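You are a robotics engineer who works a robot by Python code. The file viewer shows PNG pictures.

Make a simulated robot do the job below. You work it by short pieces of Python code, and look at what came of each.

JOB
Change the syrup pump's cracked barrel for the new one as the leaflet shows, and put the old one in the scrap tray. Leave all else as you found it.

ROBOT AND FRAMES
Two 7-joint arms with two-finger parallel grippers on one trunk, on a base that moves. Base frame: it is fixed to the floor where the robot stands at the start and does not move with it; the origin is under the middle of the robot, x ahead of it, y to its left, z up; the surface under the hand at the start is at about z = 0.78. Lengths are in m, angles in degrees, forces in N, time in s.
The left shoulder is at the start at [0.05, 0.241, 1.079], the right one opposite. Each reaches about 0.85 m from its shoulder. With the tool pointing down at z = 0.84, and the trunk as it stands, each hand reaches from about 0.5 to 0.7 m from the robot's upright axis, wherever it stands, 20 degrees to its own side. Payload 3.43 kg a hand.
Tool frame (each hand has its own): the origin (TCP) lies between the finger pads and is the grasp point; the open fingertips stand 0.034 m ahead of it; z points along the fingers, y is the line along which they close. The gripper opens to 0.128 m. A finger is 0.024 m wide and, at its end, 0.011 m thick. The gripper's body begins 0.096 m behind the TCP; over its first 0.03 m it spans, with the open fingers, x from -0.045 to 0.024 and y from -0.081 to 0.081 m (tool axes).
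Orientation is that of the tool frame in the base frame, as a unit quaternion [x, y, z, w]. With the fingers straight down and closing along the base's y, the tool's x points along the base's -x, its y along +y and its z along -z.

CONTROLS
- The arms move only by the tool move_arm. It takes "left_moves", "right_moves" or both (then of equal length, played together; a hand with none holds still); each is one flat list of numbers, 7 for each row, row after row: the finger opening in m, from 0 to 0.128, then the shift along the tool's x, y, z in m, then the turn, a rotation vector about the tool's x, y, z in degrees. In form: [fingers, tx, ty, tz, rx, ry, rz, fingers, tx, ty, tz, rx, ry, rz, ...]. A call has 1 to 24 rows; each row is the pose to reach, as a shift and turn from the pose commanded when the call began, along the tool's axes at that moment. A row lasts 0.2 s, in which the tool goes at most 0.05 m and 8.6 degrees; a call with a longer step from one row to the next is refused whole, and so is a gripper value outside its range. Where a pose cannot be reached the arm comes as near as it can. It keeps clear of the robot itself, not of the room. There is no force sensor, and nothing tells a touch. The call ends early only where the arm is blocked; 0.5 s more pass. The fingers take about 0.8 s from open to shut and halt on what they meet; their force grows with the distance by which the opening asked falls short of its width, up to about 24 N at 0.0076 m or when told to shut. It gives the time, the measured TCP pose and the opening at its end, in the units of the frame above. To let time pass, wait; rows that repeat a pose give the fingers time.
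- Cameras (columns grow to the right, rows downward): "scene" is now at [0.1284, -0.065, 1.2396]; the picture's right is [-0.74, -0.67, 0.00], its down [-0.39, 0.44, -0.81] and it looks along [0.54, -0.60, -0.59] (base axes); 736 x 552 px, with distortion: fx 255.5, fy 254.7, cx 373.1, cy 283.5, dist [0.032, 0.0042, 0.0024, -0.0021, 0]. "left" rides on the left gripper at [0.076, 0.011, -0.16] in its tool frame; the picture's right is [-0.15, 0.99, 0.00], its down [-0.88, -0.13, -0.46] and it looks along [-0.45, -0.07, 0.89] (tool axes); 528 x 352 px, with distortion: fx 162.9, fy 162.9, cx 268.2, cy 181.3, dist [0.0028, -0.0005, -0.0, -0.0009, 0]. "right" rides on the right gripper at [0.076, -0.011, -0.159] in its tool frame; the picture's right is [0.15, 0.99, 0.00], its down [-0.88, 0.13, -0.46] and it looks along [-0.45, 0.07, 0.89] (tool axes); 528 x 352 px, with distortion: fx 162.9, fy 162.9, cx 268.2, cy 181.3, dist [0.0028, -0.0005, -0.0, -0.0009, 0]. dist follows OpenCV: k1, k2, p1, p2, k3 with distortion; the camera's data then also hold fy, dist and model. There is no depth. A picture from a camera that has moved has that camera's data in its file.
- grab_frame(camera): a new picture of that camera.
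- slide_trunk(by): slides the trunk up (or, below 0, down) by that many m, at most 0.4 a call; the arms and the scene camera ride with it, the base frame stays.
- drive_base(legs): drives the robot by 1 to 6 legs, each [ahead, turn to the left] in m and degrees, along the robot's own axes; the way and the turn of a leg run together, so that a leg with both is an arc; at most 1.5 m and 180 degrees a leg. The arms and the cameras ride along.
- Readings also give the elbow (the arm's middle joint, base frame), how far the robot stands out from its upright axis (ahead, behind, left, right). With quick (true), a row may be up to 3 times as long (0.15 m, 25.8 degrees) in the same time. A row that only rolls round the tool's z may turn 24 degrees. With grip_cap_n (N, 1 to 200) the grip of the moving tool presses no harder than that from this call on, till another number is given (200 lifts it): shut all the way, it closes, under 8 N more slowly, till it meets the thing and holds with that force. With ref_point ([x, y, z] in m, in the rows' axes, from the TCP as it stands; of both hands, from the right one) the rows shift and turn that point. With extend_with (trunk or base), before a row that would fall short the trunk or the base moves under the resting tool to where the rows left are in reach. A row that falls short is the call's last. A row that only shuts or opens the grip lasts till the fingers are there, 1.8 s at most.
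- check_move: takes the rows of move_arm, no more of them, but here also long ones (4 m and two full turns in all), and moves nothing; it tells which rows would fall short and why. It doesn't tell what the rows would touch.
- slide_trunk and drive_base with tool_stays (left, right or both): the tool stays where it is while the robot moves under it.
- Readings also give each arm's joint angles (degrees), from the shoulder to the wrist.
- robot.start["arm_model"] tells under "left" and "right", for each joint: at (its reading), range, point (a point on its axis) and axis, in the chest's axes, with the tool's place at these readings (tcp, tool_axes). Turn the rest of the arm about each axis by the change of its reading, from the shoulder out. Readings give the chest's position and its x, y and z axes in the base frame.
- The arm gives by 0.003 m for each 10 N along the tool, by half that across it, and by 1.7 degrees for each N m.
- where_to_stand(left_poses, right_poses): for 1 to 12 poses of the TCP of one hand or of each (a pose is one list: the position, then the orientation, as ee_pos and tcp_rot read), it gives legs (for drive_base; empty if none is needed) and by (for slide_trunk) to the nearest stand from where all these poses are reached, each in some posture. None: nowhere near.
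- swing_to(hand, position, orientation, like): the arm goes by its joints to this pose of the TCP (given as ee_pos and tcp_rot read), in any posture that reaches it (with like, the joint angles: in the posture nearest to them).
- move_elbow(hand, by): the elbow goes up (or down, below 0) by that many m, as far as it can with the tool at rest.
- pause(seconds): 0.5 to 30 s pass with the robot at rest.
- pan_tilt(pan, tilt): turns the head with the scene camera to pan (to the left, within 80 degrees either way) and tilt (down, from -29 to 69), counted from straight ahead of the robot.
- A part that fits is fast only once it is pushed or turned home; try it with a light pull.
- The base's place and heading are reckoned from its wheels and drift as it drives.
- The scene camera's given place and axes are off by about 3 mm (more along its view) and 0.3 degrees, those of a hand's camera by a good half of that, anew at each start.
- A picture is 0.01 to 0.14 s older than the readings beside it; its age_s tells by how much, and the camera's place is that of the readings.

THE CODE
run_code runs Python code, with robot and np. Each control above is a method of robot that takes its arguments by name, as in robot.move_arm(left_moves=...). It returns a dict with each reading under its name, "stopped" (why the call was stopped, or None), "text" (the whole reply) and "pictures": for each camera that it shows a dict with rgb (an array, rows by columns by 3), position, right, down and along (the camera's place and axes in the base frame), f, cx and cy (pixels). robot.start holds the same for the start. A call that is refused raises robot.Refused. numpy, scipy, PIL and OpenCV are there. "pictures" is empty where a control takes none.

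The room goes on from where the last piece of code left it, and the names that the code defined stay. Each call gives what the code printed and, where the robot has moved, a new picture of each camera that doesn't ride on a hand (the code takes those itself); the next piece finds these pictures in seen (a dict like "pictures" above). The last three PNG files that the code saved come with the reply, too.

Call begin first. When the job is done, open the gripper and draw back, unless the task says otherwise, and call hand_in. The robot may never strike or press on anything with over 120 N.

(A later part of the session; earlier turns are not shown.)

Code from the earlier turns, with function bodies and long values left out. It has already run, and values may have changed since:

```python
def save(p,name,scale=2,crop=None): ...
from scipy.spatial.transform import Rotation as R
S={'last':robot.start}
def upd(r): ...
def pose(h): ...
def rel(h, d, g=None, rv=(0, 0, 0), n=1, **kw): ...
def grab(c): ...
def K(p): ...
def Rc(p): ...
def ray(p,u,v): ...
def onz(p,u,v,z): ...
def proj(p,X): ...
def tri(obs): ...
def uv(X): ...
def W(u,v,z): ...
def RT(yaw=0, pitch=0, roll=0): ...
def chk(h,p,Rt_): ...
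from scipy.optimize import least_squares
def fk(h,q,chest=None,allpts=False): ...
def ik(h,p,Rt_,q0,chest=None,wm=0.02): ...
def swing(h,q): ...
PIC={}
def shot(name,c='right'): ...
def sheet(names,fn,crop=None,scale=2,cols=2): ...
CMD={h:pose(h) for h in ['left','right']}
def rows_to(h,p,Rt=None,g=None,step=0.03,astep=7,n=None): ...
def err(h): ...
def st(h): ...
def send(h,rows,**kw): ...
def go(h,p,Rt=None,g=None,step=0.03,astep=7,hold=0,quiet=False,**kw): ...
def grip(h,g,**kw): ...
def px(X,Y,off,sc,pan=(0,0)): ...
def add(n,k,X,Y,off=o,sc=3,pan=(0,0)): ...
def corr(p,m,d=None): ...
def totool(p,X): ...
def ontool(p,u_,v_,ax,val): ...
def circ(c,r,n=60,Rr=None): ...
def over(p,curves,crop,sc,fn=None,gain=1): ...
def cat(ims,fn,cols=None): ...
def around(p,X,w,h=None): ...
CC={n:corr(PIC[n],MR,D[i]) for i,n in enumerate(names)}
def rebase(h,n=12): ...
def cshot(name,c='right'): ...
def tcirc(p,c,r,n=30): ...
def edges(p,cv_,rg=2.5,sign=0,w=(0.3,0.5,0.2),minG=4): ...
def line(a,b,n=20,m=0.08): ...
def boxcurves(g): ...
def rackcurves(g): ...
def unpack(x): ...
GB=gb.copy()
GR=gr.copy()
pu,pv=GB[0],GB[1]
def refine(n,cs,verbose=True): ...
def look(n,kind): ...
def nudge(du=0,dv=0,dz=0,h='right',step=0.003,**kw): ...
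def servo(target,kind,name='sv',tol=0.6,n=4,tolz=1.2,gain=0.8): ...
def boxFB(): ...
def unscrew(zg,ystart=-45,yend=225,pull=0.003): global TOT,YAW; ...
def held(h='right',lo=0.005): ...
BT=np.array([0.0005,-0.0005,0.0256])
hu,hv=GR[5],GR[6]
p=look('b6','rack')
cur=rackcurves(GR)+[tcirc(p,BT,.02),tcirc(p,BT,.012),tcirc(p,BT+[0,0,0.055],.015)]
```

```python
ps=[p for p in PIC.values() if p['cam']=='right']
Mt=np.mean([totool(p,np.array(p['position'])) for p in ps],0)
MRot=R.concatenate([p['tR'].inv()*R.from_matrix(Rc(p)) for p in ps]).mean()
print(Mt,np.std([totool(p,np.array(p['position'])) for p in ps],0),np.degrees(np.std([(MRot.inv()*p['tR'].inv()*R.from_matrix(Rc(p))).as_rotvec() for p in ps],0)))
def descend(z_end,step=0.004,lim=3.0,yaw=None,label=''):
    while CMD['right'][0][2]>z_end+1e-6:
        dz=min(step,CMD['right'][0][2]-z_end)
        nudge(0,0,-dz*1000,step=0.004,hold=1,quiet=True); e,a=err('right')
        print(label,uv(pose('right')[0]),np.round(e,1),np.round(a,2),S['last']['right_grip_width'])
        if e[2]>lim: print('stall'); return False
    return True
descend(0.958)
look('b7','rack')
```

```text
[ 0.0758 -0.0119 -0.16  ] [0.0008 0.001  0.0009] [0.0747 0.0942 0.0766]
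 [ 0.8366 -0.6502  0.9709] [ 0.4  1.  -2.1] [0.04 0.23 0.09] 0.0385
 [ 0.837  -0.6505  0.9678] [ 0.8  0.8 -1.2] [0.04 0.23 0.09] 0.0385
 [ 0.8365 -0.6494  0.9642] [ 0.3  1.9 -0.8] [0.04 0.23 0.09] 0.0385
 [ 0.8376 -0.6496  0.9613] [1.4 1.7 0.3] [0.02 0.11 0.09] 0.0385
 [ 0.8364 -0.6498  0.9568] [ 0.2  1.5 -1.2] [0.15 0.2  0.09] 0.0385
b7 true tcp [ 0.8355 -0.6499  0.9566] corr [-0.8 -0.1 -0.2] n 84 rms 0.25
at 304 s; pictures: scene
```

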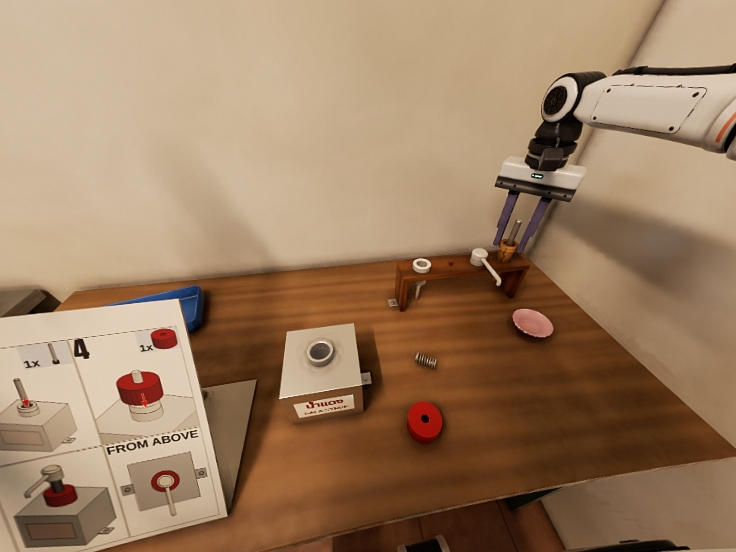

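```python
def fixpic(p):
    p['tR']=R.from_matrix(Rc(p))*MRot.inv(); p['tp']=np.array(p['position'])-p['tR'].apply(Mt)
for n,p in PIC.items():
    if p['cam']=='right': p['tp_read']=p['tp']; fixpic(p)
def shot(name,c='right'):
    p=dict(grab(c)); p['cam']=c
    if c=='right': p['tp_read']=pose(c)[0]; p['cmd']=CMD[c]; fixpic(p)
    PIC[name]=p; return p
for n in ['h0','h1','h2','h3','e1','e2','e3','k0','k1','t1','t2','t3','t5','t8','t14','u1','b0','b1','b2','b3','b4']: refine(n,boxcurves(GB))
for n in ['p%d'%i for i in range(10)]+['b5','b6','b7']: refine(n,rackcurves(GR))
descend(0.934,step=0.008)
descend(0.9245,step=0.003,lim=2.5)
look('b8','rack')
```

```text
h0 true tcp [ 0.6454 -0.2236  1.0184] corr [-1.3 -0.   0. ] n 66 rms 0.20
h1 true tcp [ 0.6441 -0.2235  0.9887] corr [-0.9 -0.2  0. ] n 56 rms 0.18
h2 true tcp [ 0.6445 -0.2231  1.0053] corr [ 0.5 -0.3 -0.1] n 55 rms 0.14
h3 true tcp [ 0.6435 -0.2235  1.0362] corr [ 0.6 -1.  -0.4] n 57 rms 0.20
e1 true tcp [ 0.6441 -0.2233  0.9592] corr [-0.5 -0.9  0. ] n 67 rms 0.17
e2 true tcp [ 0.644  -0.2228  0.9808] corr [-0.1  0.5 -0.1] n 66 rms 0.17
e3 true tcp [ 0.644  -0.2243  1.0402] corr [1.6 0.5 0. ] n 65 rms 0.23
k0 true tcp [ 0.6442 -0.2237  0.9202] corr [ 0.5 -0.6 -0.3] n 62 rms 0.15
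k1 true tcp [ 0.6443 -0.2226  0.9203] corr [-1.2 -0.6 -1.2] n 65 rms 0.22
t1 true tcp [ 0.6443 -0.2226  0.9201] corr [ 0.1 -1.3 -0.3] n 65 rms 0.17
t2 true tcp [ 0.6442 -0.2226  0.9202] corr [-0.2 -0.3 -0.2] n 64 rms 0.18
t3 true tcp [ 0.6443 -0.2227  0.9201] corr [-1.  -0.5 -0. ] n 67 rms 0.19
t5 true tcp [ 0.6448 -0.2241  0.9209] corr [-0.3 -1.1 -0.2] n 60 rms 0.16
t8 true tcp [ 0.6463 -0.2222  0.9223] corr [-1.4  0.6 -0. ] n 65 rms 0.17
t14 true tcp [ 0.6462 -0.2228  0.9254] corr [-1.   1.7  0.3] n 63 rms 0.20
u1 true tcp [ 0.6458 -0.223   0.9278] corr [-0.  -0.5  0.2] n 66 rms 0.11
b0 true tcp [ 0.6447 -0.223   0.9316] corr [ 0.9 -0.1 -0.2] n 65 rms 0.15
b1 true tcp [ 0.6447 -0.2229  0.9315] corr [ 0.9 -0.1 -0.4] n 66 rms 0.16
b2 true tcp [ 0.6443 -0.2229  0.9347] corr [-1.6 -0.2 -0.5] n 66 rms 0.20
b3 true tcp [ 0.6456 -0.2229  0.9889] corr [-1.3  0.4 -0.4] n 61 rms 0.21
b4 true tcp [ 0.645  -0.2223  1.0456] corr [ 0.9 -0.6 -0.2] n 52 rms 0.21
p0 true tcp [ 0.8346 -0.5864  0.9449] corr [ 0.5  0.9 -1.1] n 90 rms 0.23
p1 true tcp [ 0.8327 -0.5874  0.941 ] corr [-0.6  0.7 -1.7] n 88 rms 0.24
p2 true tcp [ 0.8313 -0.5882  0.9337] corr [-0.2 -0.4 -1.5] n 90 rms 0.23
p3 true tcp [ 0.8324 -0.5874  0.9316] corr [-0.6 -0.  -0.9] n 91 rms 0.20
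p4 true tcp [ 0.8347 -0.5871  0.9303] corr [-0.4 -0.9 -0.3] n 90 rms 0.21
p5 true tcp [ 0.8347 -0.5869  0.9285] corr [-0.7  0.5 -0.9] n 91 rms 0.20
p6 true tcp [ 0.8348 -0.5871  0.9261] corr [-1.3  0.4 -0.9] n 92 rms 0.21
p7 true tcp [ 0.8349 -0.587   0.9246] corr [-1.   0.5 -0.6] n 87 rms 0.20
p8 true tcp [ 0.8349 -0.587   0.9245] corr [-1.   0.5 -0.7] n 91 rms 0.21
p9 true tcp [ 0.8344 -0.5873  0.9743] corr [-0.5 -0.2 -0.5] n 95 rms 0.16
b5 true tcp [ 0.8369 -0.6499  1.0441] corr [ 0.1 -0.8 -0.4] n 86 rms 0.20
b6 true tcp [ 0.8371 -0.6506  0.9755] corr [-1.6  0.2  0.1] n 76 rms 0.26
b7 true tcp [ 0.8368 -0.6499  0.9551] corr [-0.8 -0.1 -0.2] n 84 rms 0.25
 [ 0.8362 -0.6503  0.9475] [-0.   1.  -2.5] [-0.05  0.36  0.09] 0.0385
 [ 0.8376 -0.6503  0.9409] [ 1.4  0.9 -1.1] [0.04 0.23 0.09] 0.0385
 [ 0.8364 -0.65    0.934 ] [0.2 1.3 0. ] [0.04 0.23 0.09] 0.0385
 [ 0.836  -0.6511  0.9297] [-0.2  0.1 -1.3] [0.04 0.23 0.09] 0.0385
 [ 0.8368 -0.6517  0.9266] [ 0.6 -0.4 -1.4] [0.04 0.23 0.09] 0.0385
 [ 0.8375 -0.6505  0.9246] [ 1.4  0.8 -0.4] [0.04 0.23 0.09] 0.0385
 [ 0.8377 -0.6511  0.9242] [ 1.6  0.1 -0.3] [ 0.06  0.34 -0.07] 0.0385
b8 true tcp [ 0.8366 -0.6517  0.9237] corr [-0.3  0.1  1.6] n 81 rms 0.29
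at 308 s; pictures: scene
```

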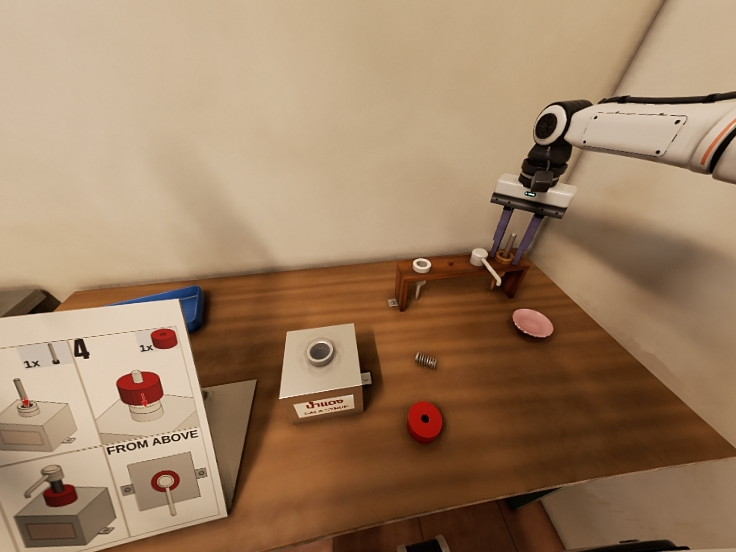

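```python
grip('right',0.055); look('b9','rack')
OLD_TCP=CMD['right'][0].copy()
nudge(0,0,85,step=0.012,hold=1); p=look('b10',rackcurves(GR)[:2]); shot('b10s','scene')
cat([over(CC[n],[],(220,100,320,215),6) for n in ['b8','b9','b10']],'a.png')
over(PIC['b10s'],[],(460,190,550,290),9,'b.png')
```

```text
r t309 [ 0.8377 -0.6509  0.9242] yrp [-45.1  -0.2  -0.3] err [ 1.6  0.3 -0.3] [ 0.06  0.34 -0.07] g 0.0545 J [ 111   40 -121   55  113  -86   55] elb [ 0.54 -0.69  1.18] chz 1.0999 
b9 true tcp [ 0.8366 -0.6515  0.9237] corr [-0.4  0.2  1.6] n 79 rms 0.29
r t311 [ 0.8358 -0.6504  1.0098] yrp [-44.9  -0.2  -0.1] err [-0.4  0.9  0.3] [-0.07  0.25  0.09] g 0.0545 J [ 117   36 -120   47  115  -96   52] elb [ 0.54 -0.67  1.21] chz 1.0973 
b10 true tcp [ 0.8358 -0.6512  1.0097] corr [0.1 0.1 0.3] n 68 rms 0.17
at 311 s; pictures: scene, a.png, b.png
```

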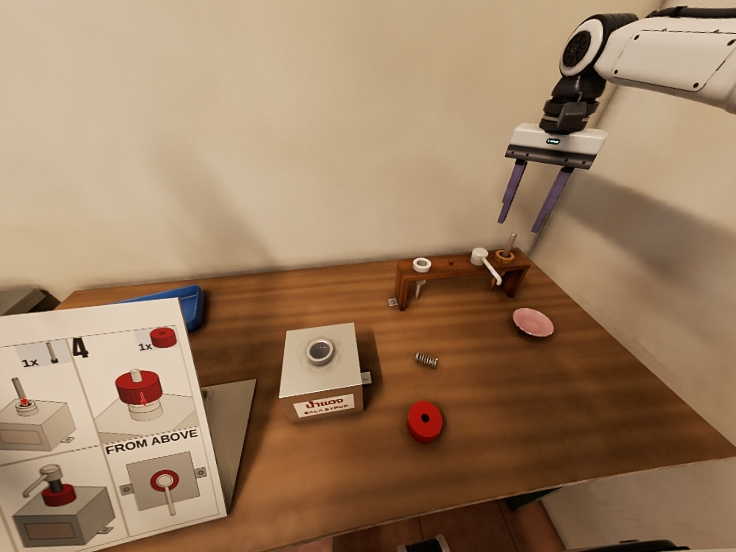

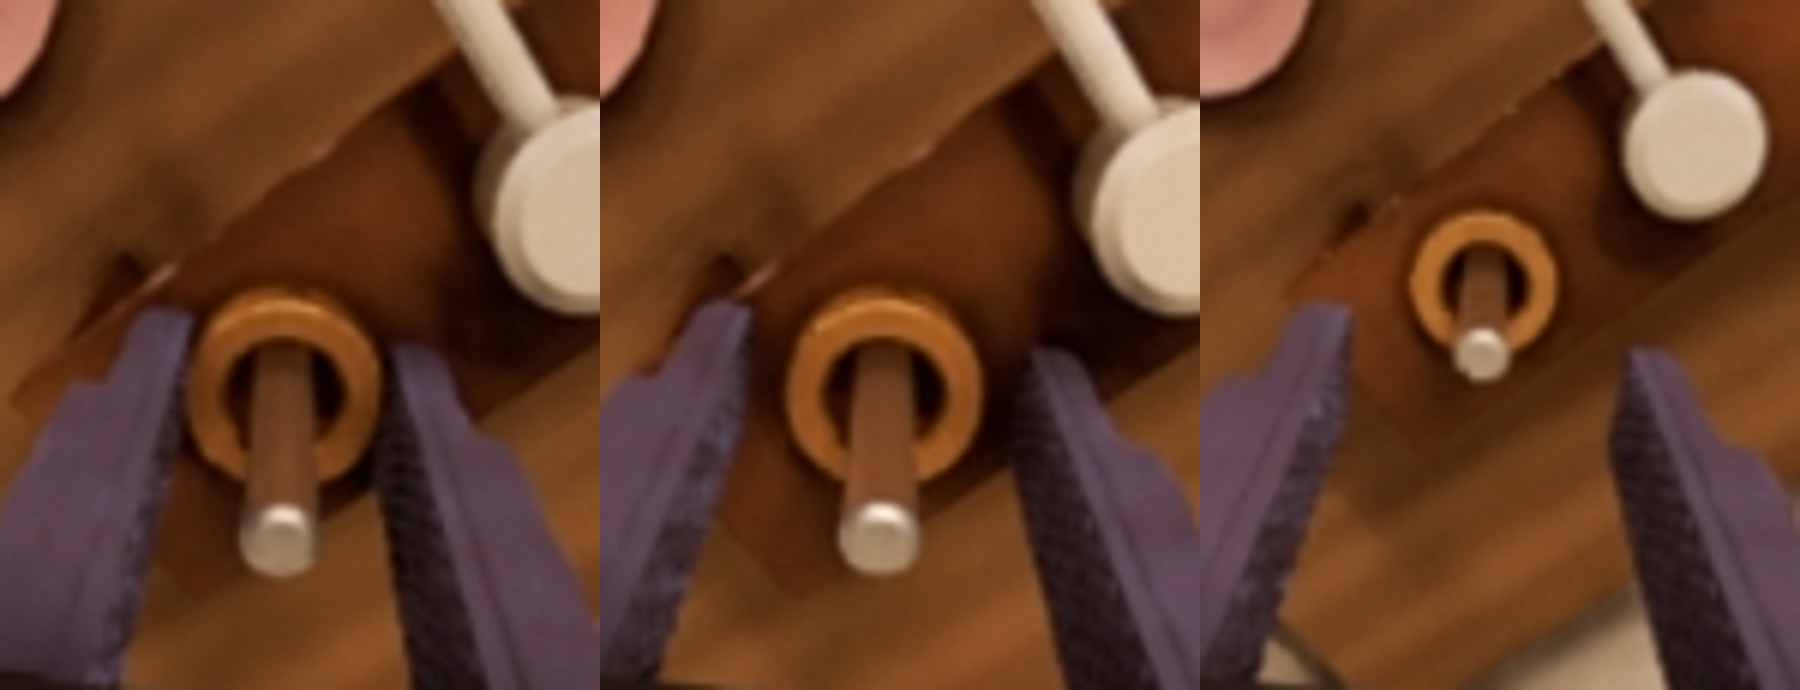

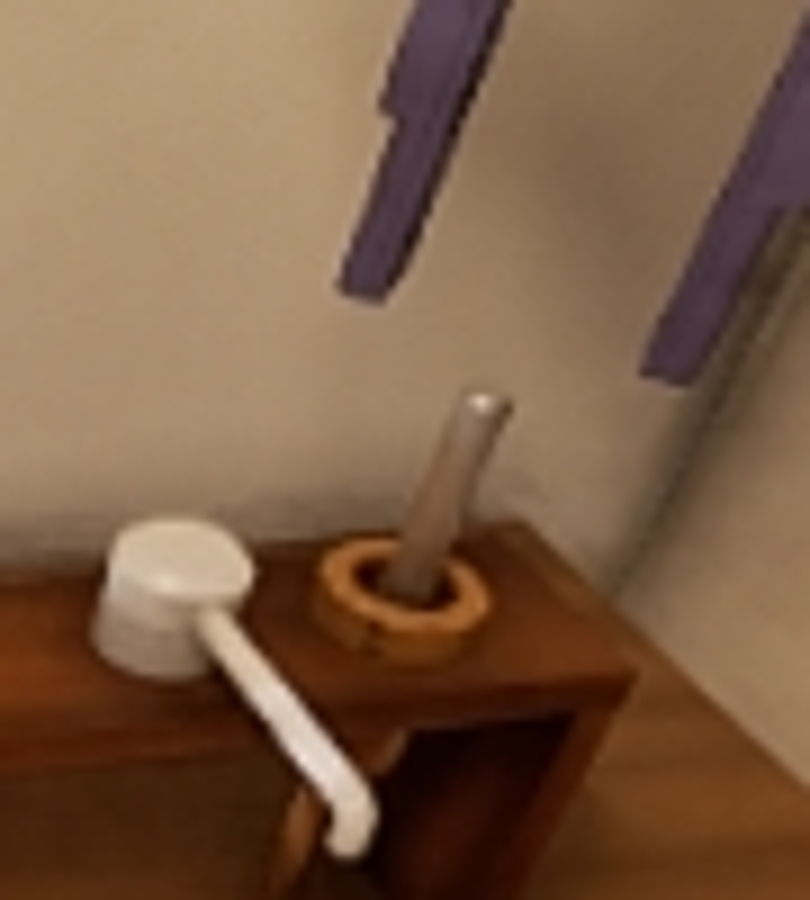

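```python
nu,nv=GR[0],GR[1]
NB=rackcurves(GR)[:2]
go('right',W(nu,nv,1.01),RT(0),g=0.065)
go('right',W(nu,nv,0.94),RT(0),step=0.015,hold=1); p=look('n0',NB)
e=uv(W(nu,nv,0.9255)-p['tp'])*1000; nudge(*e,hold=2); p=look('n0',NB)
e=uv(W(nu,nv,0.9255)-p['tp'])*1000
if np.abs(e).max()>0.9: nudge(*(e*0.7),hold=2); p=look('n0',NB)
grip('right',0.0); p=look('n1',NB); shot('n1s','scene')
print('barrel in tool',totool(p,W(nu,nv,0.90)))
nudge(0,0,5,step=0.002,hold=1); cshot('n2'); shot('n2s','scene')
cat([over(CC[n],[],(230,125,305,215),7) for n in ['n0','n1','n2']],'b.png')
cat([over(PIC[n],[],(390,220,460,310),9) for n in ['n1s','n2s']],'a.png')
```

```text
r t312 [ 0.8368 -0.4525  1.0062] yrp [-0.   0.1 -0. ] err [ 1.  -0.6 -3.8] [ 0.11  0.02 -0.  ] g 0.0647 J [ 116   21 -114   56  118  -93   31] elb [ 0.57 -0.59  1.22] chz 1.0971 
r t314 [ 0.8375 -0.4531  0.939 ] yrp [-0.  0. -0.] err [ 1.7 -1.1 -1. ] [ 0.  0. -0.] g 0.0647 J [ 111   23 -116   61  115  -85   34] elb [ 0.58 -0.6   1.19] chz 1.0968 
n0 true tcp [ 0.8379 -0.4517  0.939 ] corr [-0.2  0.2  0. ] n 66 rms 0.16
r t316 [ 0.8351 -0.4524  0.9257] yrp [-0.  0. -0.] err [ 1.4 -0.2 -0.8] [ 0.  0. -0.] g 0.0647 J [ 110   24 -116   64  114  -83   35] elb [ 0.58 -0.61  1.19] chz 1.0968 
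n0 true tcp [ 0.8345 -0.4513  0.9253] corr [ 0.2 -0.8  0.1] n 65 rms 0.18
r t316 [ 0.835  -0.4516  0.9262] yrp [-0.  0. -0.] err [ 0.4  0.9 -0.4] [ 0.  0. -0.] g 0.0647 J [ 110   24 -116   63  114  -84   34] elb [ 0.58 -0.61  1.19] chz 1.0968 
n0 true tcp [ 0.8354 -0.4515  0.9256] corr [ 0.1  0.5 -0.1] n 66 rms 0.17
r t318 [ 0.8349 -0.4517  0.9263] yrp [-0.  0. -0.] err [ 0.3  0.9 -0.3] [ 0.  0. -0.] g 0.0382 J [ 110   24 -116   63  114  -84   34] elb [ 0.58 -0.61  1.19] chz 1.0968 
n1 true tcp [ 0.8353 -0.4518  0.9255] corr [ 0.1  0.2 -0.3] n 56 rms 0.23
barrel in tool [-0.0005 -0.0001  0.0255]
r t319 [ 0.8346 -0.4514  0.9303] yrp [-0.  0. -0.] err [ 0.1  1.2 -1.3] [ 0.  0. -0.] g 0.0382 J [ 111   24 -116   63  114  -84   35] elb [ 0.58 -0.61  1.19] chz 1.0968
at 319 s; pictures: scene, b.png, a.png
```

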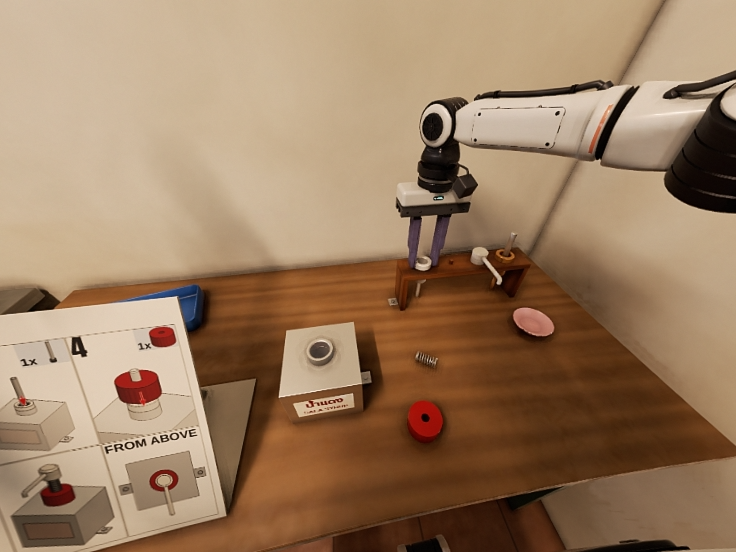

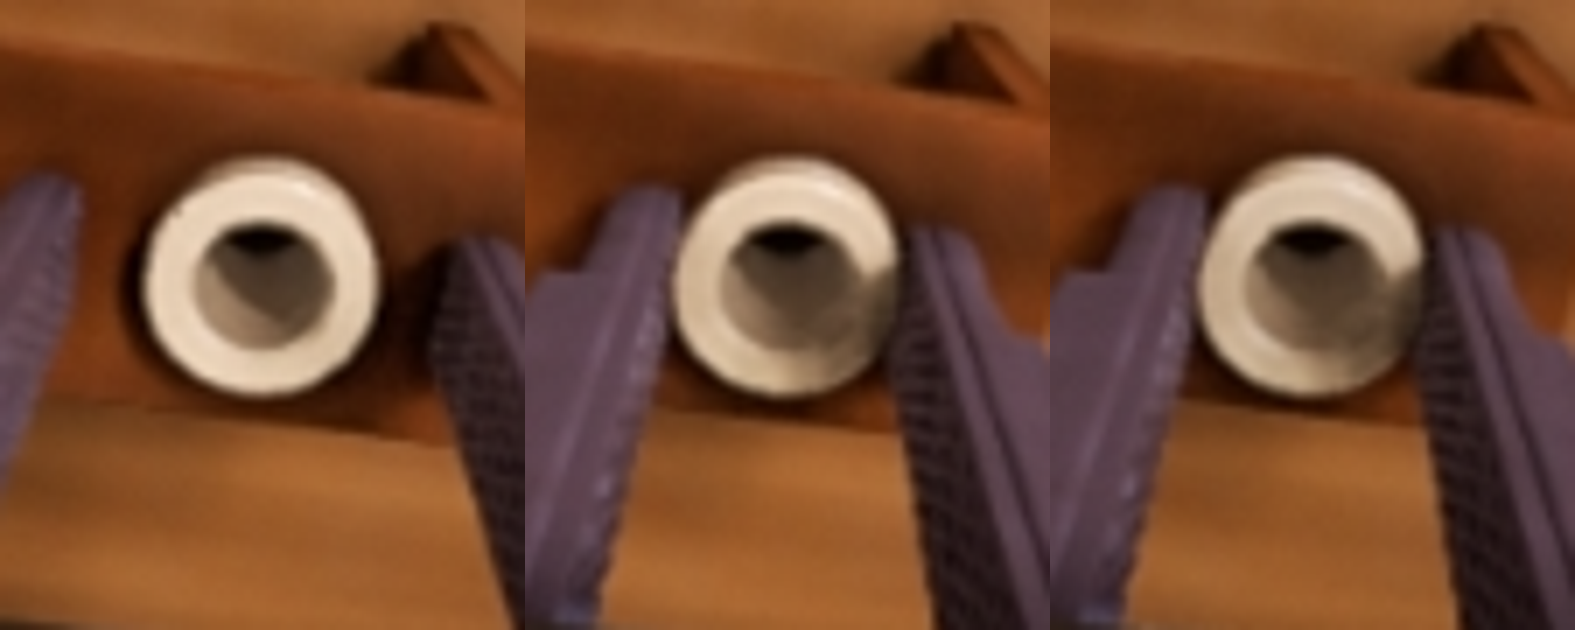

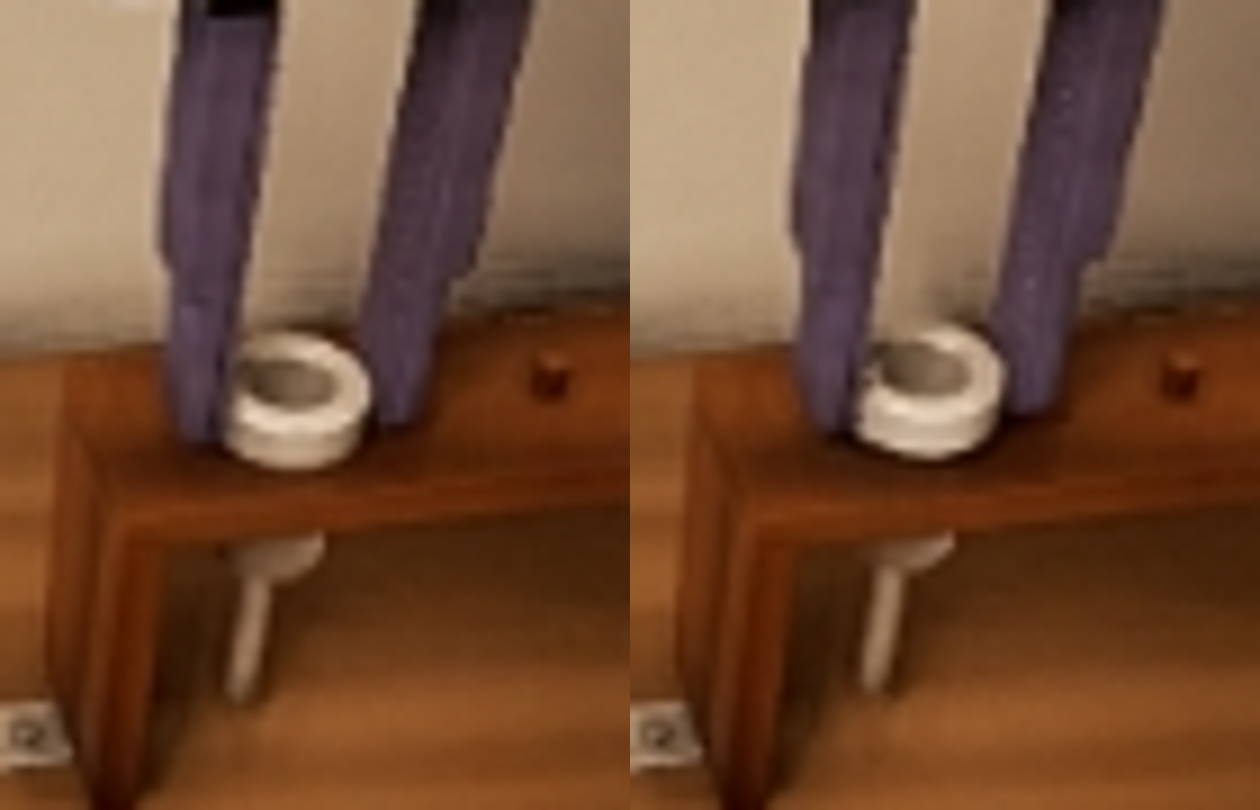

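```python
c=CMD['right'][0].copy()
go('right',np.r_[c[:2],0.99],RT(0),step=0.006,quiet=True)
go('right',np.r_[c[:2],1.05],RT(0),step=0.01); held()
go('right',W(pu,pv,1.055),RT(0),step=0.015); held()
go('right',W(pu-0.0005,pv+0.0002,1.04),RT(0),step=0.008,hold=1)
p=look('n3','box'); shot('n3s','scene')
BT=np.array([-0.0005,-0.0002,0.0255])
def barrelcur(p,BT): return [tcirc(p,BT,.02),tcirc(p,BT,.012),tcirc(p,BT+[0,0,0.053],.0145),tcirc(p,BT+[0,0,0.106],.004,10)]
neck=[circ(W(pu,pv,.896),.0205,30),circ(W(pu,pv,.896),.0162,30)]
over(p,barrelcur(p,BT)+neck,(230,115,305,200),11,'a.png',gain=0.9)
over(PIC['n3s'],[],(275,240,355,380),7,'b.png')
```

```text
r t323 [ 0.834  -0.4515  1.0509] yrp [-0.  0. -0.] err [-0.5  1.1  0.9] [ 0.  0. -0.] g 0.0382 J [ 119   19 -113   51  119  -98   29] elb [ 0.57 -0.58  1.24] chz 1.0963 
r t327 [ 0.6442 -0.2218  1.0551] yrp [-0.  0. -0.] err [-1.2  1.   0.1] [ 0.  0. -0.] g 0.0382 J [ 130    5 -103   83  130  -87   73] elb [ 0.54 -0.51  1.29] chz 1.0973 
r t328 [ 0.6462 -0.2217  1.0395] yrp [-0.  0. -0.] err [ 1.4  1.  -0.5] [ 0.  0. -0.] g 0.0382 J [ 128    5 -104   85  129  -86   74] elb [ 0.55 -0.51  1.29] chz 1.0974 
n3 true tcp [ 0.6456 -0.2213  1.04  ] corr [ 0.3 -1.4 -0.4] n 57 rms 0.23
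at 328 s; pictures: scene, a.png, b.png
```

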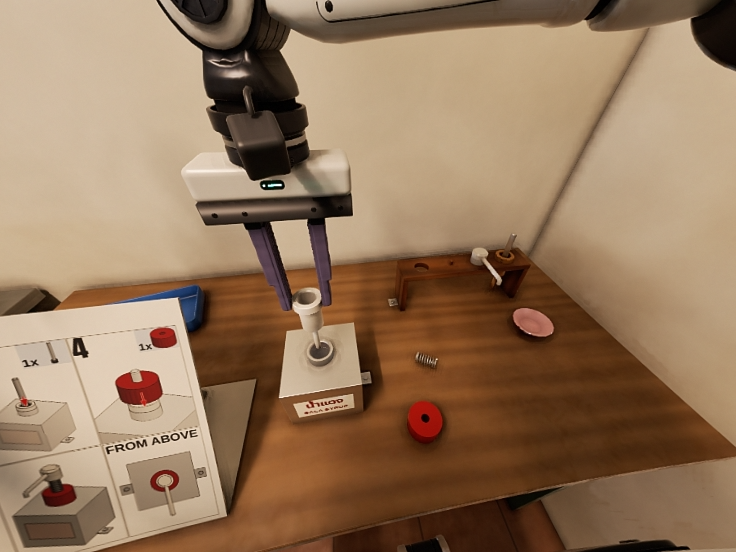

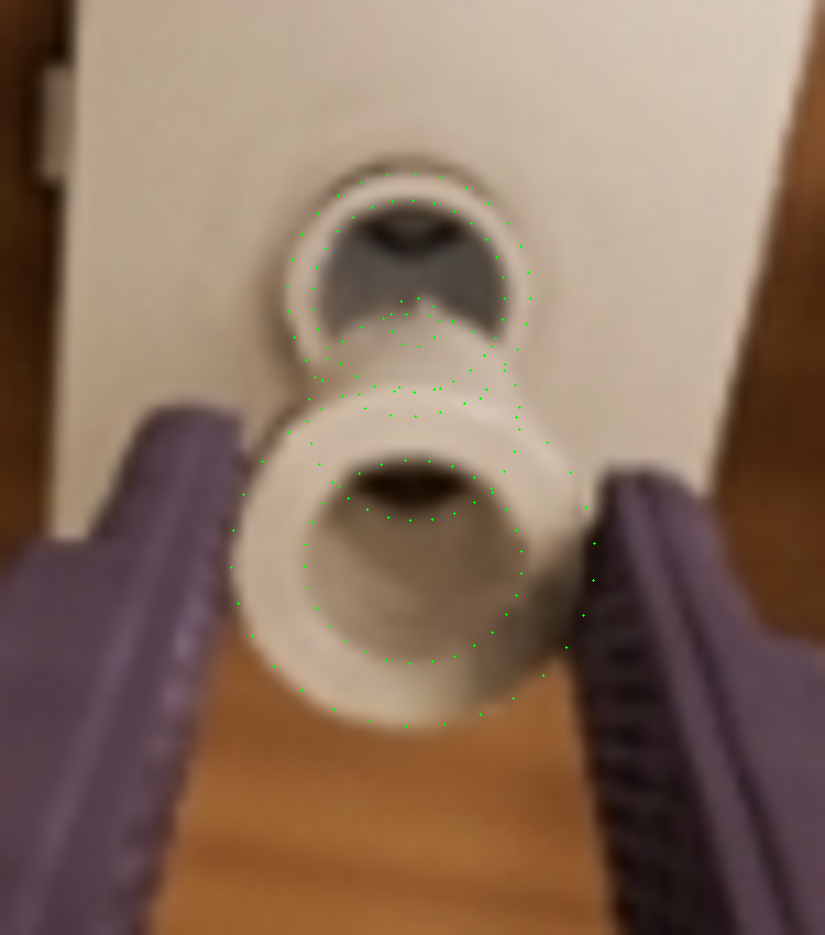

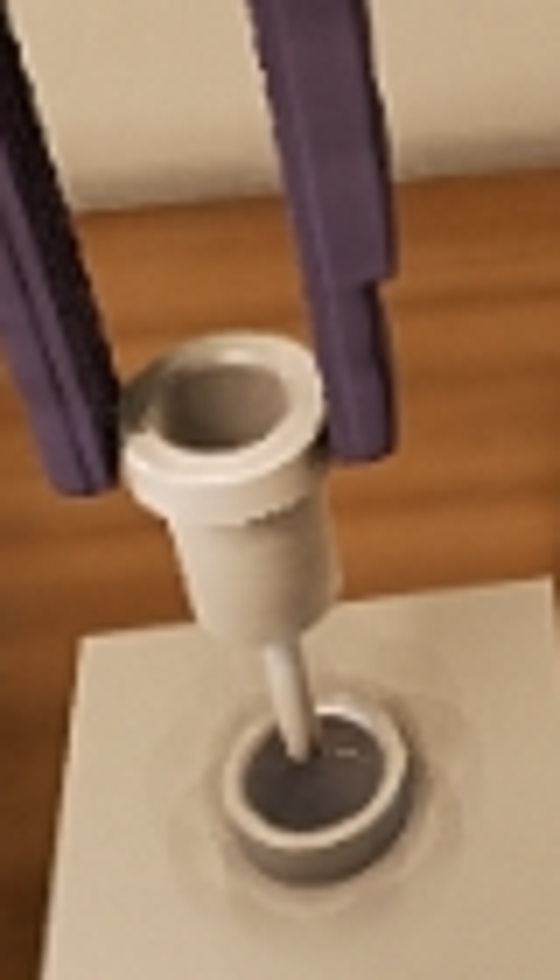

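```python
nudge(-0.5,-1.5,-58,step=0.008,hold=2); p=look('n4','box')
tgt=W(pu-0.0005,pv-0.0002,0.981)
e=uv(tgt-p['tp'])*1000; print(e)
if np.hypot(e[0],e[1])>0.6: nudge(e[0]*0.8,e[1]*0.8,-2,hold=2); p=look('n4','box')
ok=descend(0.962)
p=look('n5','box')
cat([over(CC[n],barrelcur(CC[n],BT)+neck,(230,115,305,200),9,gain=0.9) for n in ['n4','n5']],'a.png')
```

```text
r t330 [ 0.645  -0.2245  0.981 ] yrp [-0.  0. -0.] err [ 0.6 -0.4 -1. ] [ 0.  0. -0.] g 0.0382 J [ 125    5 -108   91  125  -78   77] elb [ 0.56 -0.5   1.27] chz 1.0979 
n4 true tcp [ 0.6438 -0.224   0.9803] corr [0.8 0.5 0.4] n 67 rms 0.18
[1.1065 0.8919 0.7428]
r t331 [ 0.6455 -0.2242  0.9806] yrp [-0.  0. -0.] err [ 0.2 -0.8  0.6] [ 0.  0. -0.] g 0.0382 J [ 125    5 -108   91  125  -78   76] elb [ 0.56 -0.51  1.27] chz 1.0979 
n4 true tcp [ 0.645  -0.2227  0.9793] corr [-0.6 -1.2  0.3] n 70 rms 0.20
 [ 0.6456 -0.2226  0.9759] [ 0.4  0.8 -0.1] [ 0.  0. -0.] 0.0382
 [ 0.6454 -0.2225  0.9728] [0.1 0.9 0.8] [-0.02  0.11 -0.  ] 0.0382
 [ 0.6446 -0.2229  0.9674] [-0.7  0.6 -0.6] [ 0.  0. -0.] 0.0382
 [ 0.6459 -0.223   0.9642] [0.7 0.4 0.2] [-0.02  0.11 -0.  ] 0.0382
 [ 0.6452 -0.223   0.96  ] [-0.1  0.4 -2. ] [ 0.  0. -0.] 0.0382
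n5 true tcp [ 0.645  -0.2228  0.961 ] corr [-0.1 -0.4  0. ] n 69 rms 0.17
at 334 s; pictures: scene, a.png
```

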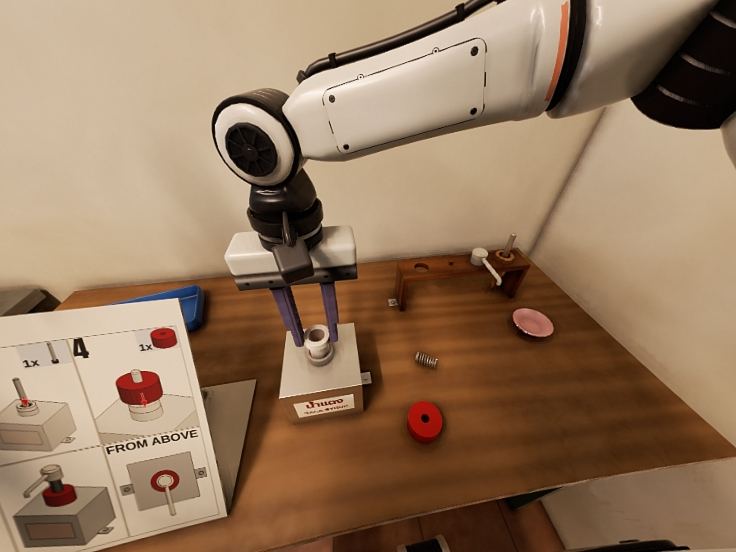

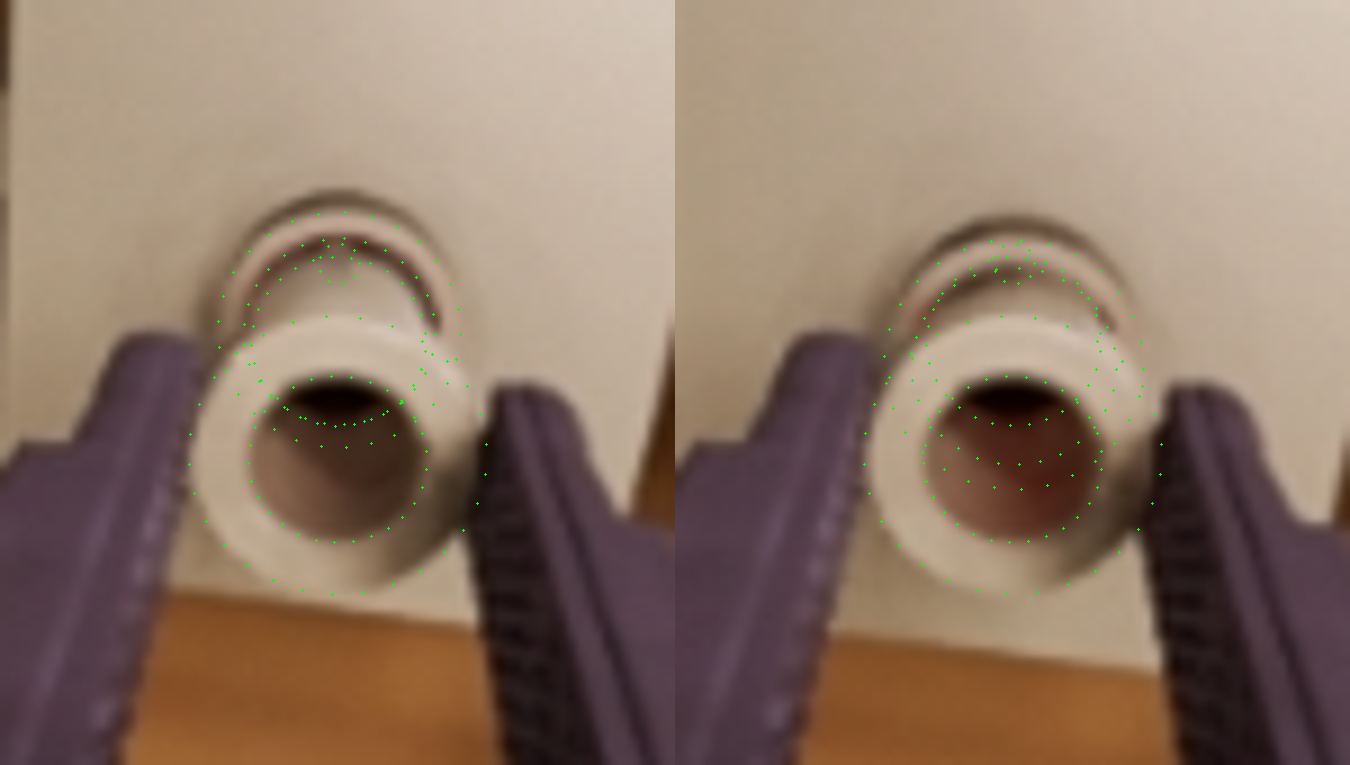

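```python
descend(0.938,step=0.008)
for z in [0.934,0.932,0.930,0.9285]:
    descend(z,step=0.004); p=look('n6','box')
```

```text
[ 0.6452 -0.2217  0.952 ] [-0.   1.8 -2. ] [ 0.  0. -0.] 0.0382
 [ 0.6454 -0.2237  0.9452] [ 0.1 -0.3 -0.8] [ 0.  0. -0.] 0.0382
 [ 0.6447 -0.2236  0.9372] [-0.6 -0.1 -0.8] [ 0.11  0.02 -0.  ] 0.0382
 [ 0.6446 -0.2232  0.9355] [-0.7  0.3  1.5] [ 0.2   0.16 -0.  ] 0.0382
n6 true tcp [ 0.6445 -0.2233  0.9343] corr [ 0.4  0.3 -0.6] n 66 rms 0.14
 [ 0.6451 -0.223   0.9336] [-0.2  0.5  1.6] [ 0.  0. -0.] 0.0382
n6 true tcp [ 0.6443 -0.2231  0.9331] corr [-1.2  0.5 -0.3] n 66 rms 0.17
 [ 0.6451 -0.223   0.9336] [-0.2  0.5  3.6] [ 0.11  0.02 -0.  ] 0.0382
stall
n6 true tcp [ 0.6443 -0.2231  0.933 ] corr [-1.1  0.4 -0.3] n 66 rms 0.17
 [ 0.645  -0.2229  0.9336] [-0.2  0.6  5.1] [ 0.  0. -0.] 0.0382
stall
n6 true tcp [ 0.6443 -0.2231  0.933 ] corr [-1.1  0.4 -0.3] n 66 rms 0.17
at 338 s; pictures: scene
```

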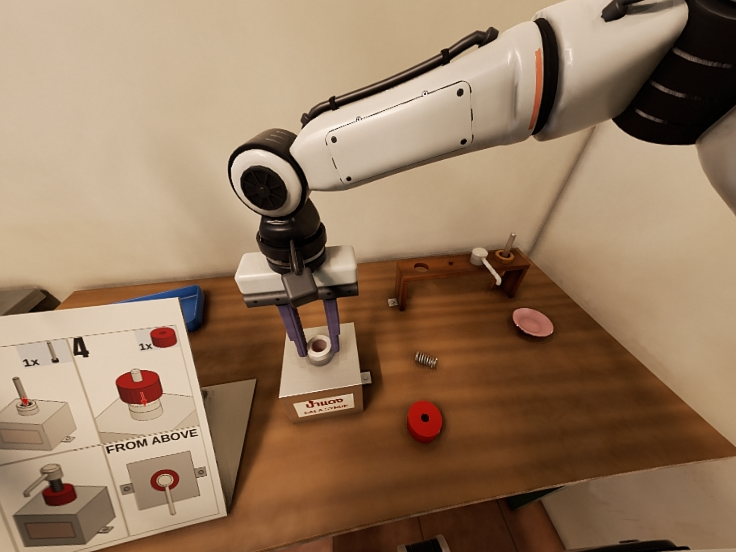

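```python
nudge(0,0,4.5,hold=1); grip('right',0.06); look('n7','box')
go('right',W(pu,pv,1.01),RT(0),step=0.015,hold=1); p=look('n8','box'); shot('n8s','scene')
cur=[circ(W(pu,pv,.907),.02,30),circ(W(pu,pv,.907),.012,30)]
cat([over(CC[n],cur,around(CC[n],W(pu,pv,.91),50,50),12,gain=0.9) for n in ['d3','n8']],'a.png')
cat([over(PIC[n],[],(295,315,345,375),12) for n in ['u7s','n8s']],'b.png')
```

```text
r t339 [ 0.645  -0.2229  0.9336] yrp [-0.  0. -0.] err [-0.2  0.6  0.6] [ 0.  0. -0.] g 0.0382 J [ 121    4 -112   93  122  -72   79] elb [ 0.57 -0.5   1.25] chz 1.0975 
r t339 [ 0.6446 -0.2231  0.9329] yrp [-0.  0. -0.] err [-0.6  0.4 -0.1] [ 0.  0. -0.] g 0.0607 J [ 121    4 -112   94  122  -72   79] elb [ 0.57 -0.5   1.25] chz 1.0976 
n7 true tcp [ 0.6442 -0.2232  0.932 ] corr [-0.4  0.3 -0.2] n 68 rms 0.16
r t341 [ 0.6464 -0.2227  1.0108] yrp [-0.  0. -0.] err [1.  0.1 0.8] [ 0.  0. -0.] g 0.0607 J [ 127    5 -106   88  127  -82   75] elb [ 0.55 -0.51  1.28] chz 1.097 
n8 true tcp [ 0.6461 -0.2228  1.0104] corr [ 0.1  1.  -0.2] n 69 rms 0.18
at 341 s; pictures: scene, a.png, b.png
```

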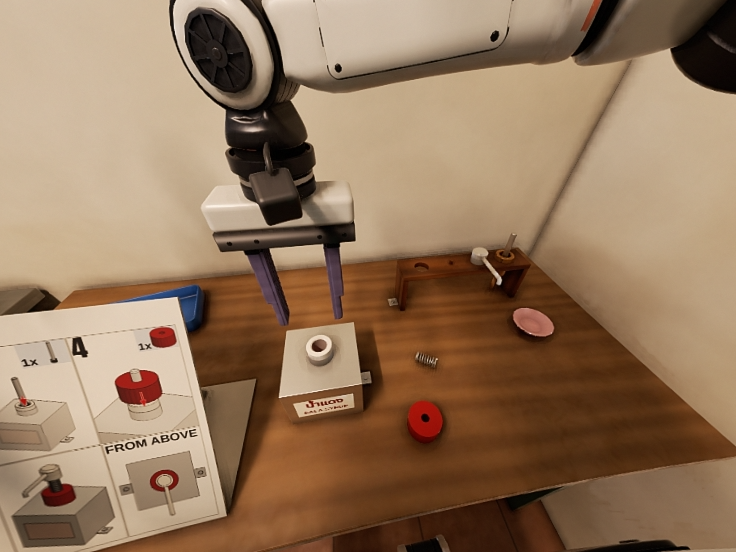

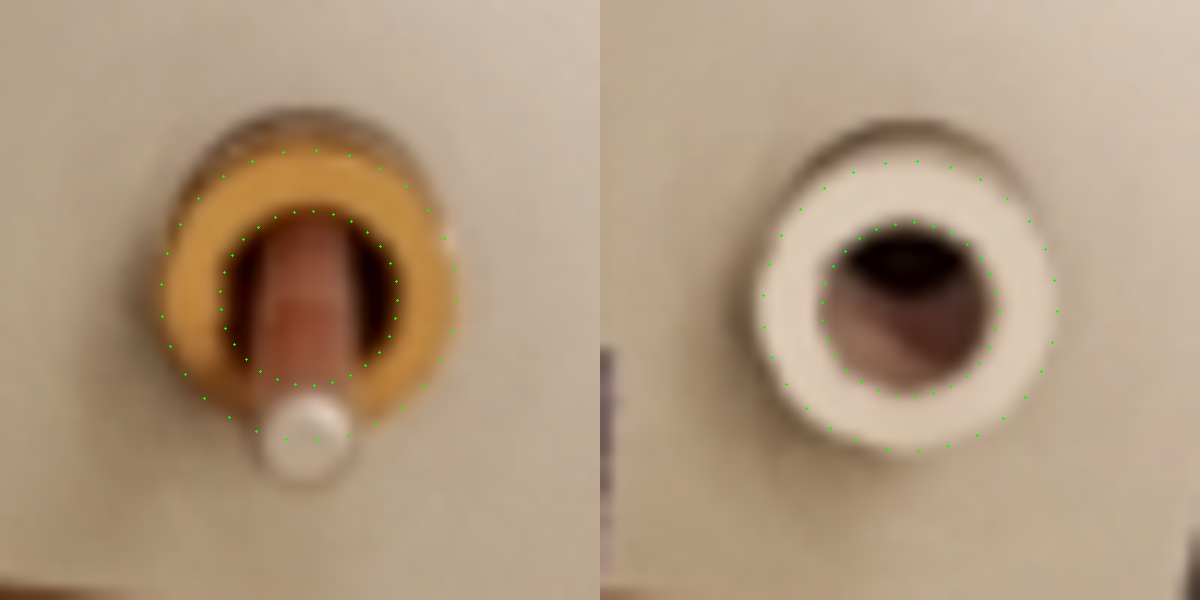

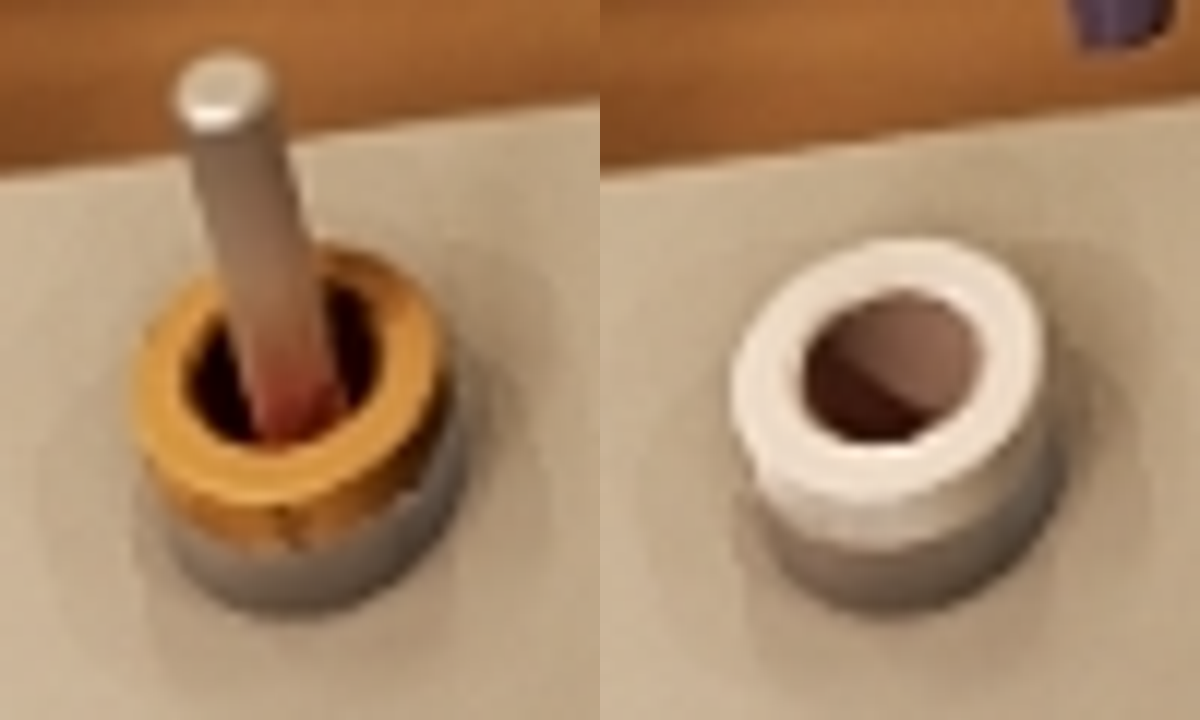

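```python
def fitcirc(ns,c,rs,fixz=False,rg=2.0,minG=8):
    x=np.r_[c,rs].astype(float)
    for it in range(3):
        E={n:[edges(CC[n],circ(W(*x[:3]),r,40),rg=rg if it==0 else 1.2,minG=minG) for r in x[3:]] for n in ns}
        x0=x.copy()
        def f(x):
            r=[]
            for n in ns:
                for rr,(q,nrm,ok) in zip(x[3:],E[n]):
                    e=((proj(CC[n],circ(W(*x[:3]),rr,40))-q)*nrm).sum(1)[ok]; r.append(np.sign(e)*np.sqrt(0.09*np.log1p(e*e/0.09))/0.5)
            return np.r_[np.concatenate(r),(x[2]-c[2])/(1e-5 if fixz else 0.003),(x[3:]-np.array(rs))/0.001]
        x=least_squares(f,x,x_scale=1e-3).x
    return x
ob=fitcirc(['b10'],[hu,hv,0.8995],[0.02,0.012],fixz=True);print(ob)
print(fitcirc(['n8'],[pu,pv,0.907],[0.02,0.012],fixz=True))
hd=fitcirc(['b10','b5','p9'],[.8365,-.587,0.917],[0.0165]);print(hd)
REF=[circ(W(*ob[:3]),ob[3],40),circ(W(*hd[:3]),hd[3],40)]
go('right',W(0.76,-0.5,1.03),RT(0),g=0.04)
go('right',W(ob[0],ob[1],1.01),RT(0),hold=1); p=look('q0',REF)
go('right',W(ob[0],ob[1],0.955),RT(0),step=0.012,hold=2); p=look('q1',REF)
cat([over(CC[n],REF+[circ(W(ob[0],ob[1],.956),.006,16)],(230,115,340,200),7) for n in ['q0','q1']],'a.png')
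```

```text
[ 0.836  -0.6523  0.8995  0.0202  0.0126]
[ 0.6451 -0.2236  0.907   0.0201  0.0117]
[ 0.8357 -0.5869  0.9152  0.0172]
r t344 [ 0.7598 -0.5012  1.0291] yrp [-0.   0.2 -0.2] err [-0.2 -1.2 -0.9] [ 0.2   0.16 -0.  ] g 0.0397 J [ 125   38 -114   81  117  -94   39] elb [ 0.52 -0.67  1.24] chz 1.0976 
r t345 [ 0.8364 -0.6498  1.0084] yrp [-0.   0.3 -0.3] err [ 0.4  2.5 -1.6] [ 0.29  0.3  -0.  ] g 0.0397 J [ 116   37 -117   46  112  -97    7] elb [ 0.54 -0.67  1.2 ] chz 1.0963 
q0 true tcp [ 0.8362 -0.6508  1.0073] corr [ 0.1 -0.2  0.3] n 75 rms 0.16
r t347 [ 0.8364 -0.6495  0.9538] yrp [-0.1  0.  -0. ] err [ 0.4  2.7 -1.2] [ 0.    0.   -0.11] g 0.0397 J [ 113   40 -119   53  112  -90   10] elb [ 0.54 -0.68  1.18] chz 1.0957 
q1 true tcp [ 0.8368 -0.6506  0.9533] corr [-0.9  0.1  0.2] n 74 rms 0.23
at 347 s; pictures: scene, a.png
```

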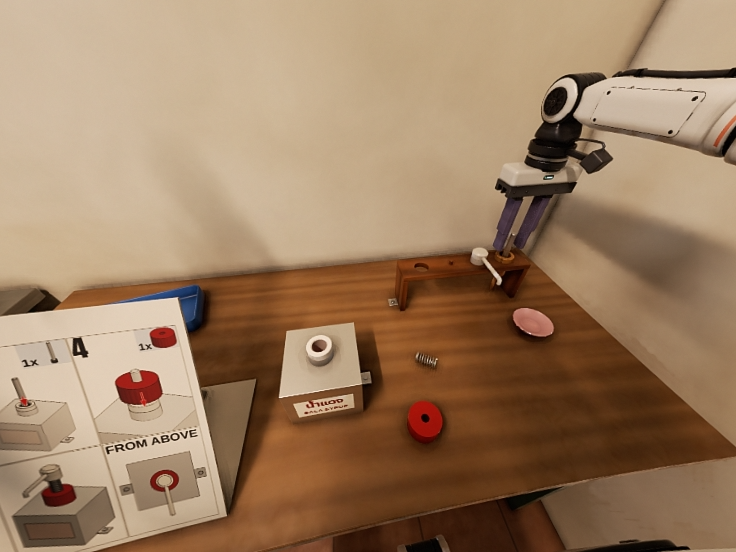

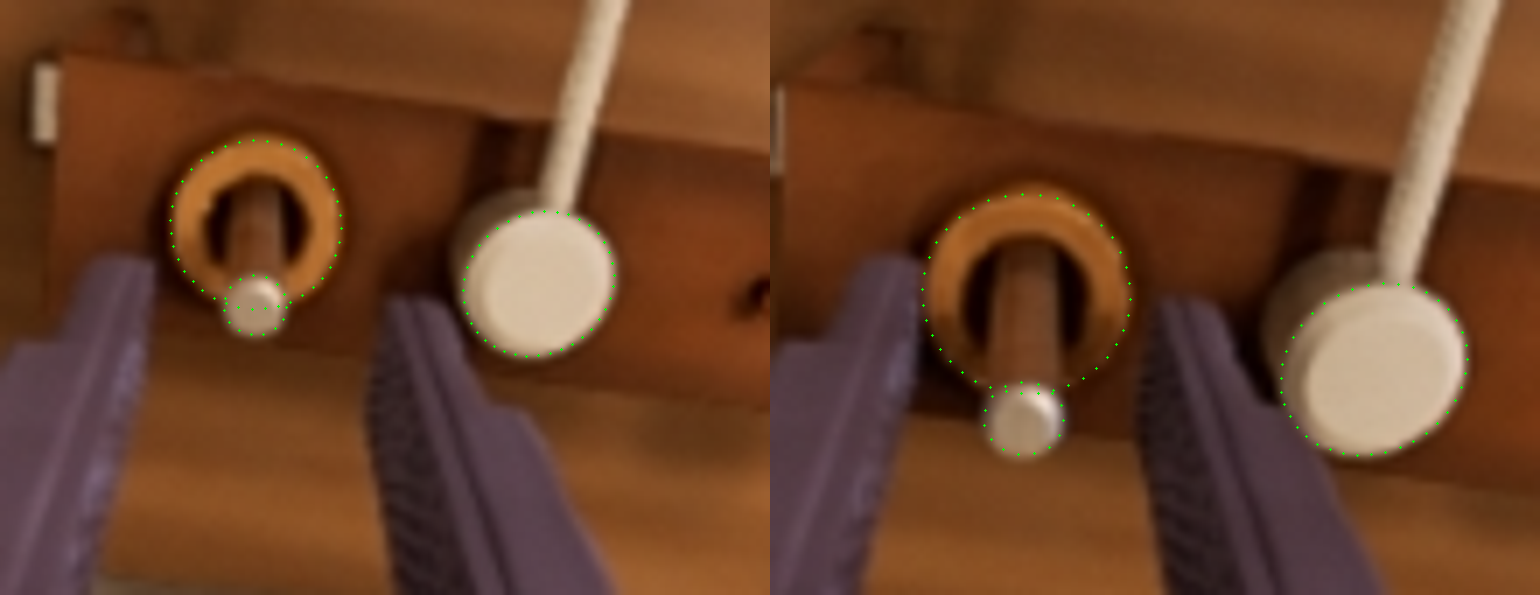

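```python
nudge(-0.6,-1.3,0,hold=2); p=look('q1',REF)
grip('right',0.0); p=look('q2',REF); print('rod in tool',totool(p,W(ob[0],ob[1],0.957)))
nudge(0,0,25,step=0.005,hold=1); look('q3',REF); shot('q3s','scene')
nudge(0,0,50,step=0.005,hold=1); look('q4',REF); shot('q4s','scene')
cat([over(CC[n],[],(235,115,305,200),7) for n in ['q2','q3','q4']],'a.png')
cat([over(PIC[n],[],(470,170,550,290),7) for n in ['q3s','q4s']],'b.png')
```

```text
r t348 [ 0.8382 -0.6521  0.9544] yrp [-0.1  0.  -0. ] err [ 2.8  1.4 -0.6] [ 0.    0.   -0.11] g 0.0397 J [ 112   40 -119   53  112  -90    9] elb [ 0.54 -0.68  1.18] chz 1.0957 
q1 true tcp [ 0.8363 -0.6526  0.9535] corr [-1.1  0.7  0. ] n 80 rms 0.23
r t348 [ 0.8381 -0.6522  0.9544] yrp [-0.1  0.  -0. ] err [ 2.7  1.4 -0.6] [ 0.    0.   -0.11] g 0.0108 J [ 112   40 -119   53  112  -90    9] elb [ 0.54 -0.68  1.18] chz 1.0957 
q2 true tcp [ 0.8364 -0.6525  0.9532] corr [-1.   0.9 -0.2] n 64 rms 0.21
rod in tool [ 0.0004  0.0002 -0.0038]
r t350 [ 0.8361 -0.6532  0.9787] yrp [-0.1  0.  -0. ] err [ 0.7  0.4 -1.3] [ 0.    0.   -0.11] g 0.0108 J [ 114   39 -118   51  112  -93    8] elb [ 0.54 -0.68  1.19] chz 1.0957 
q3 true tcp [ 0.836  -0.6527  0.9789] corr [-0.9  1.4 -0.5] n 64 rms 0.26
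r t352 [ 0.8356 -0.6515  1.0296] yrp [-0.1  0.  -0. ] err [ 0.2  2.  -0.4] [ 0.    0.   -0.11] g 0.0108 J [ 117   36 -115   44  111 -100    6] elb [ 0.54 -0.66  1.21] chz 1.0957 
q4 true tcp [ 0.836  -0.6523  1.0306] corr [-0.   0.1 -0.6] n 72 rms 0.19
at 352 s; pictures: scene, a.png, b.png
```

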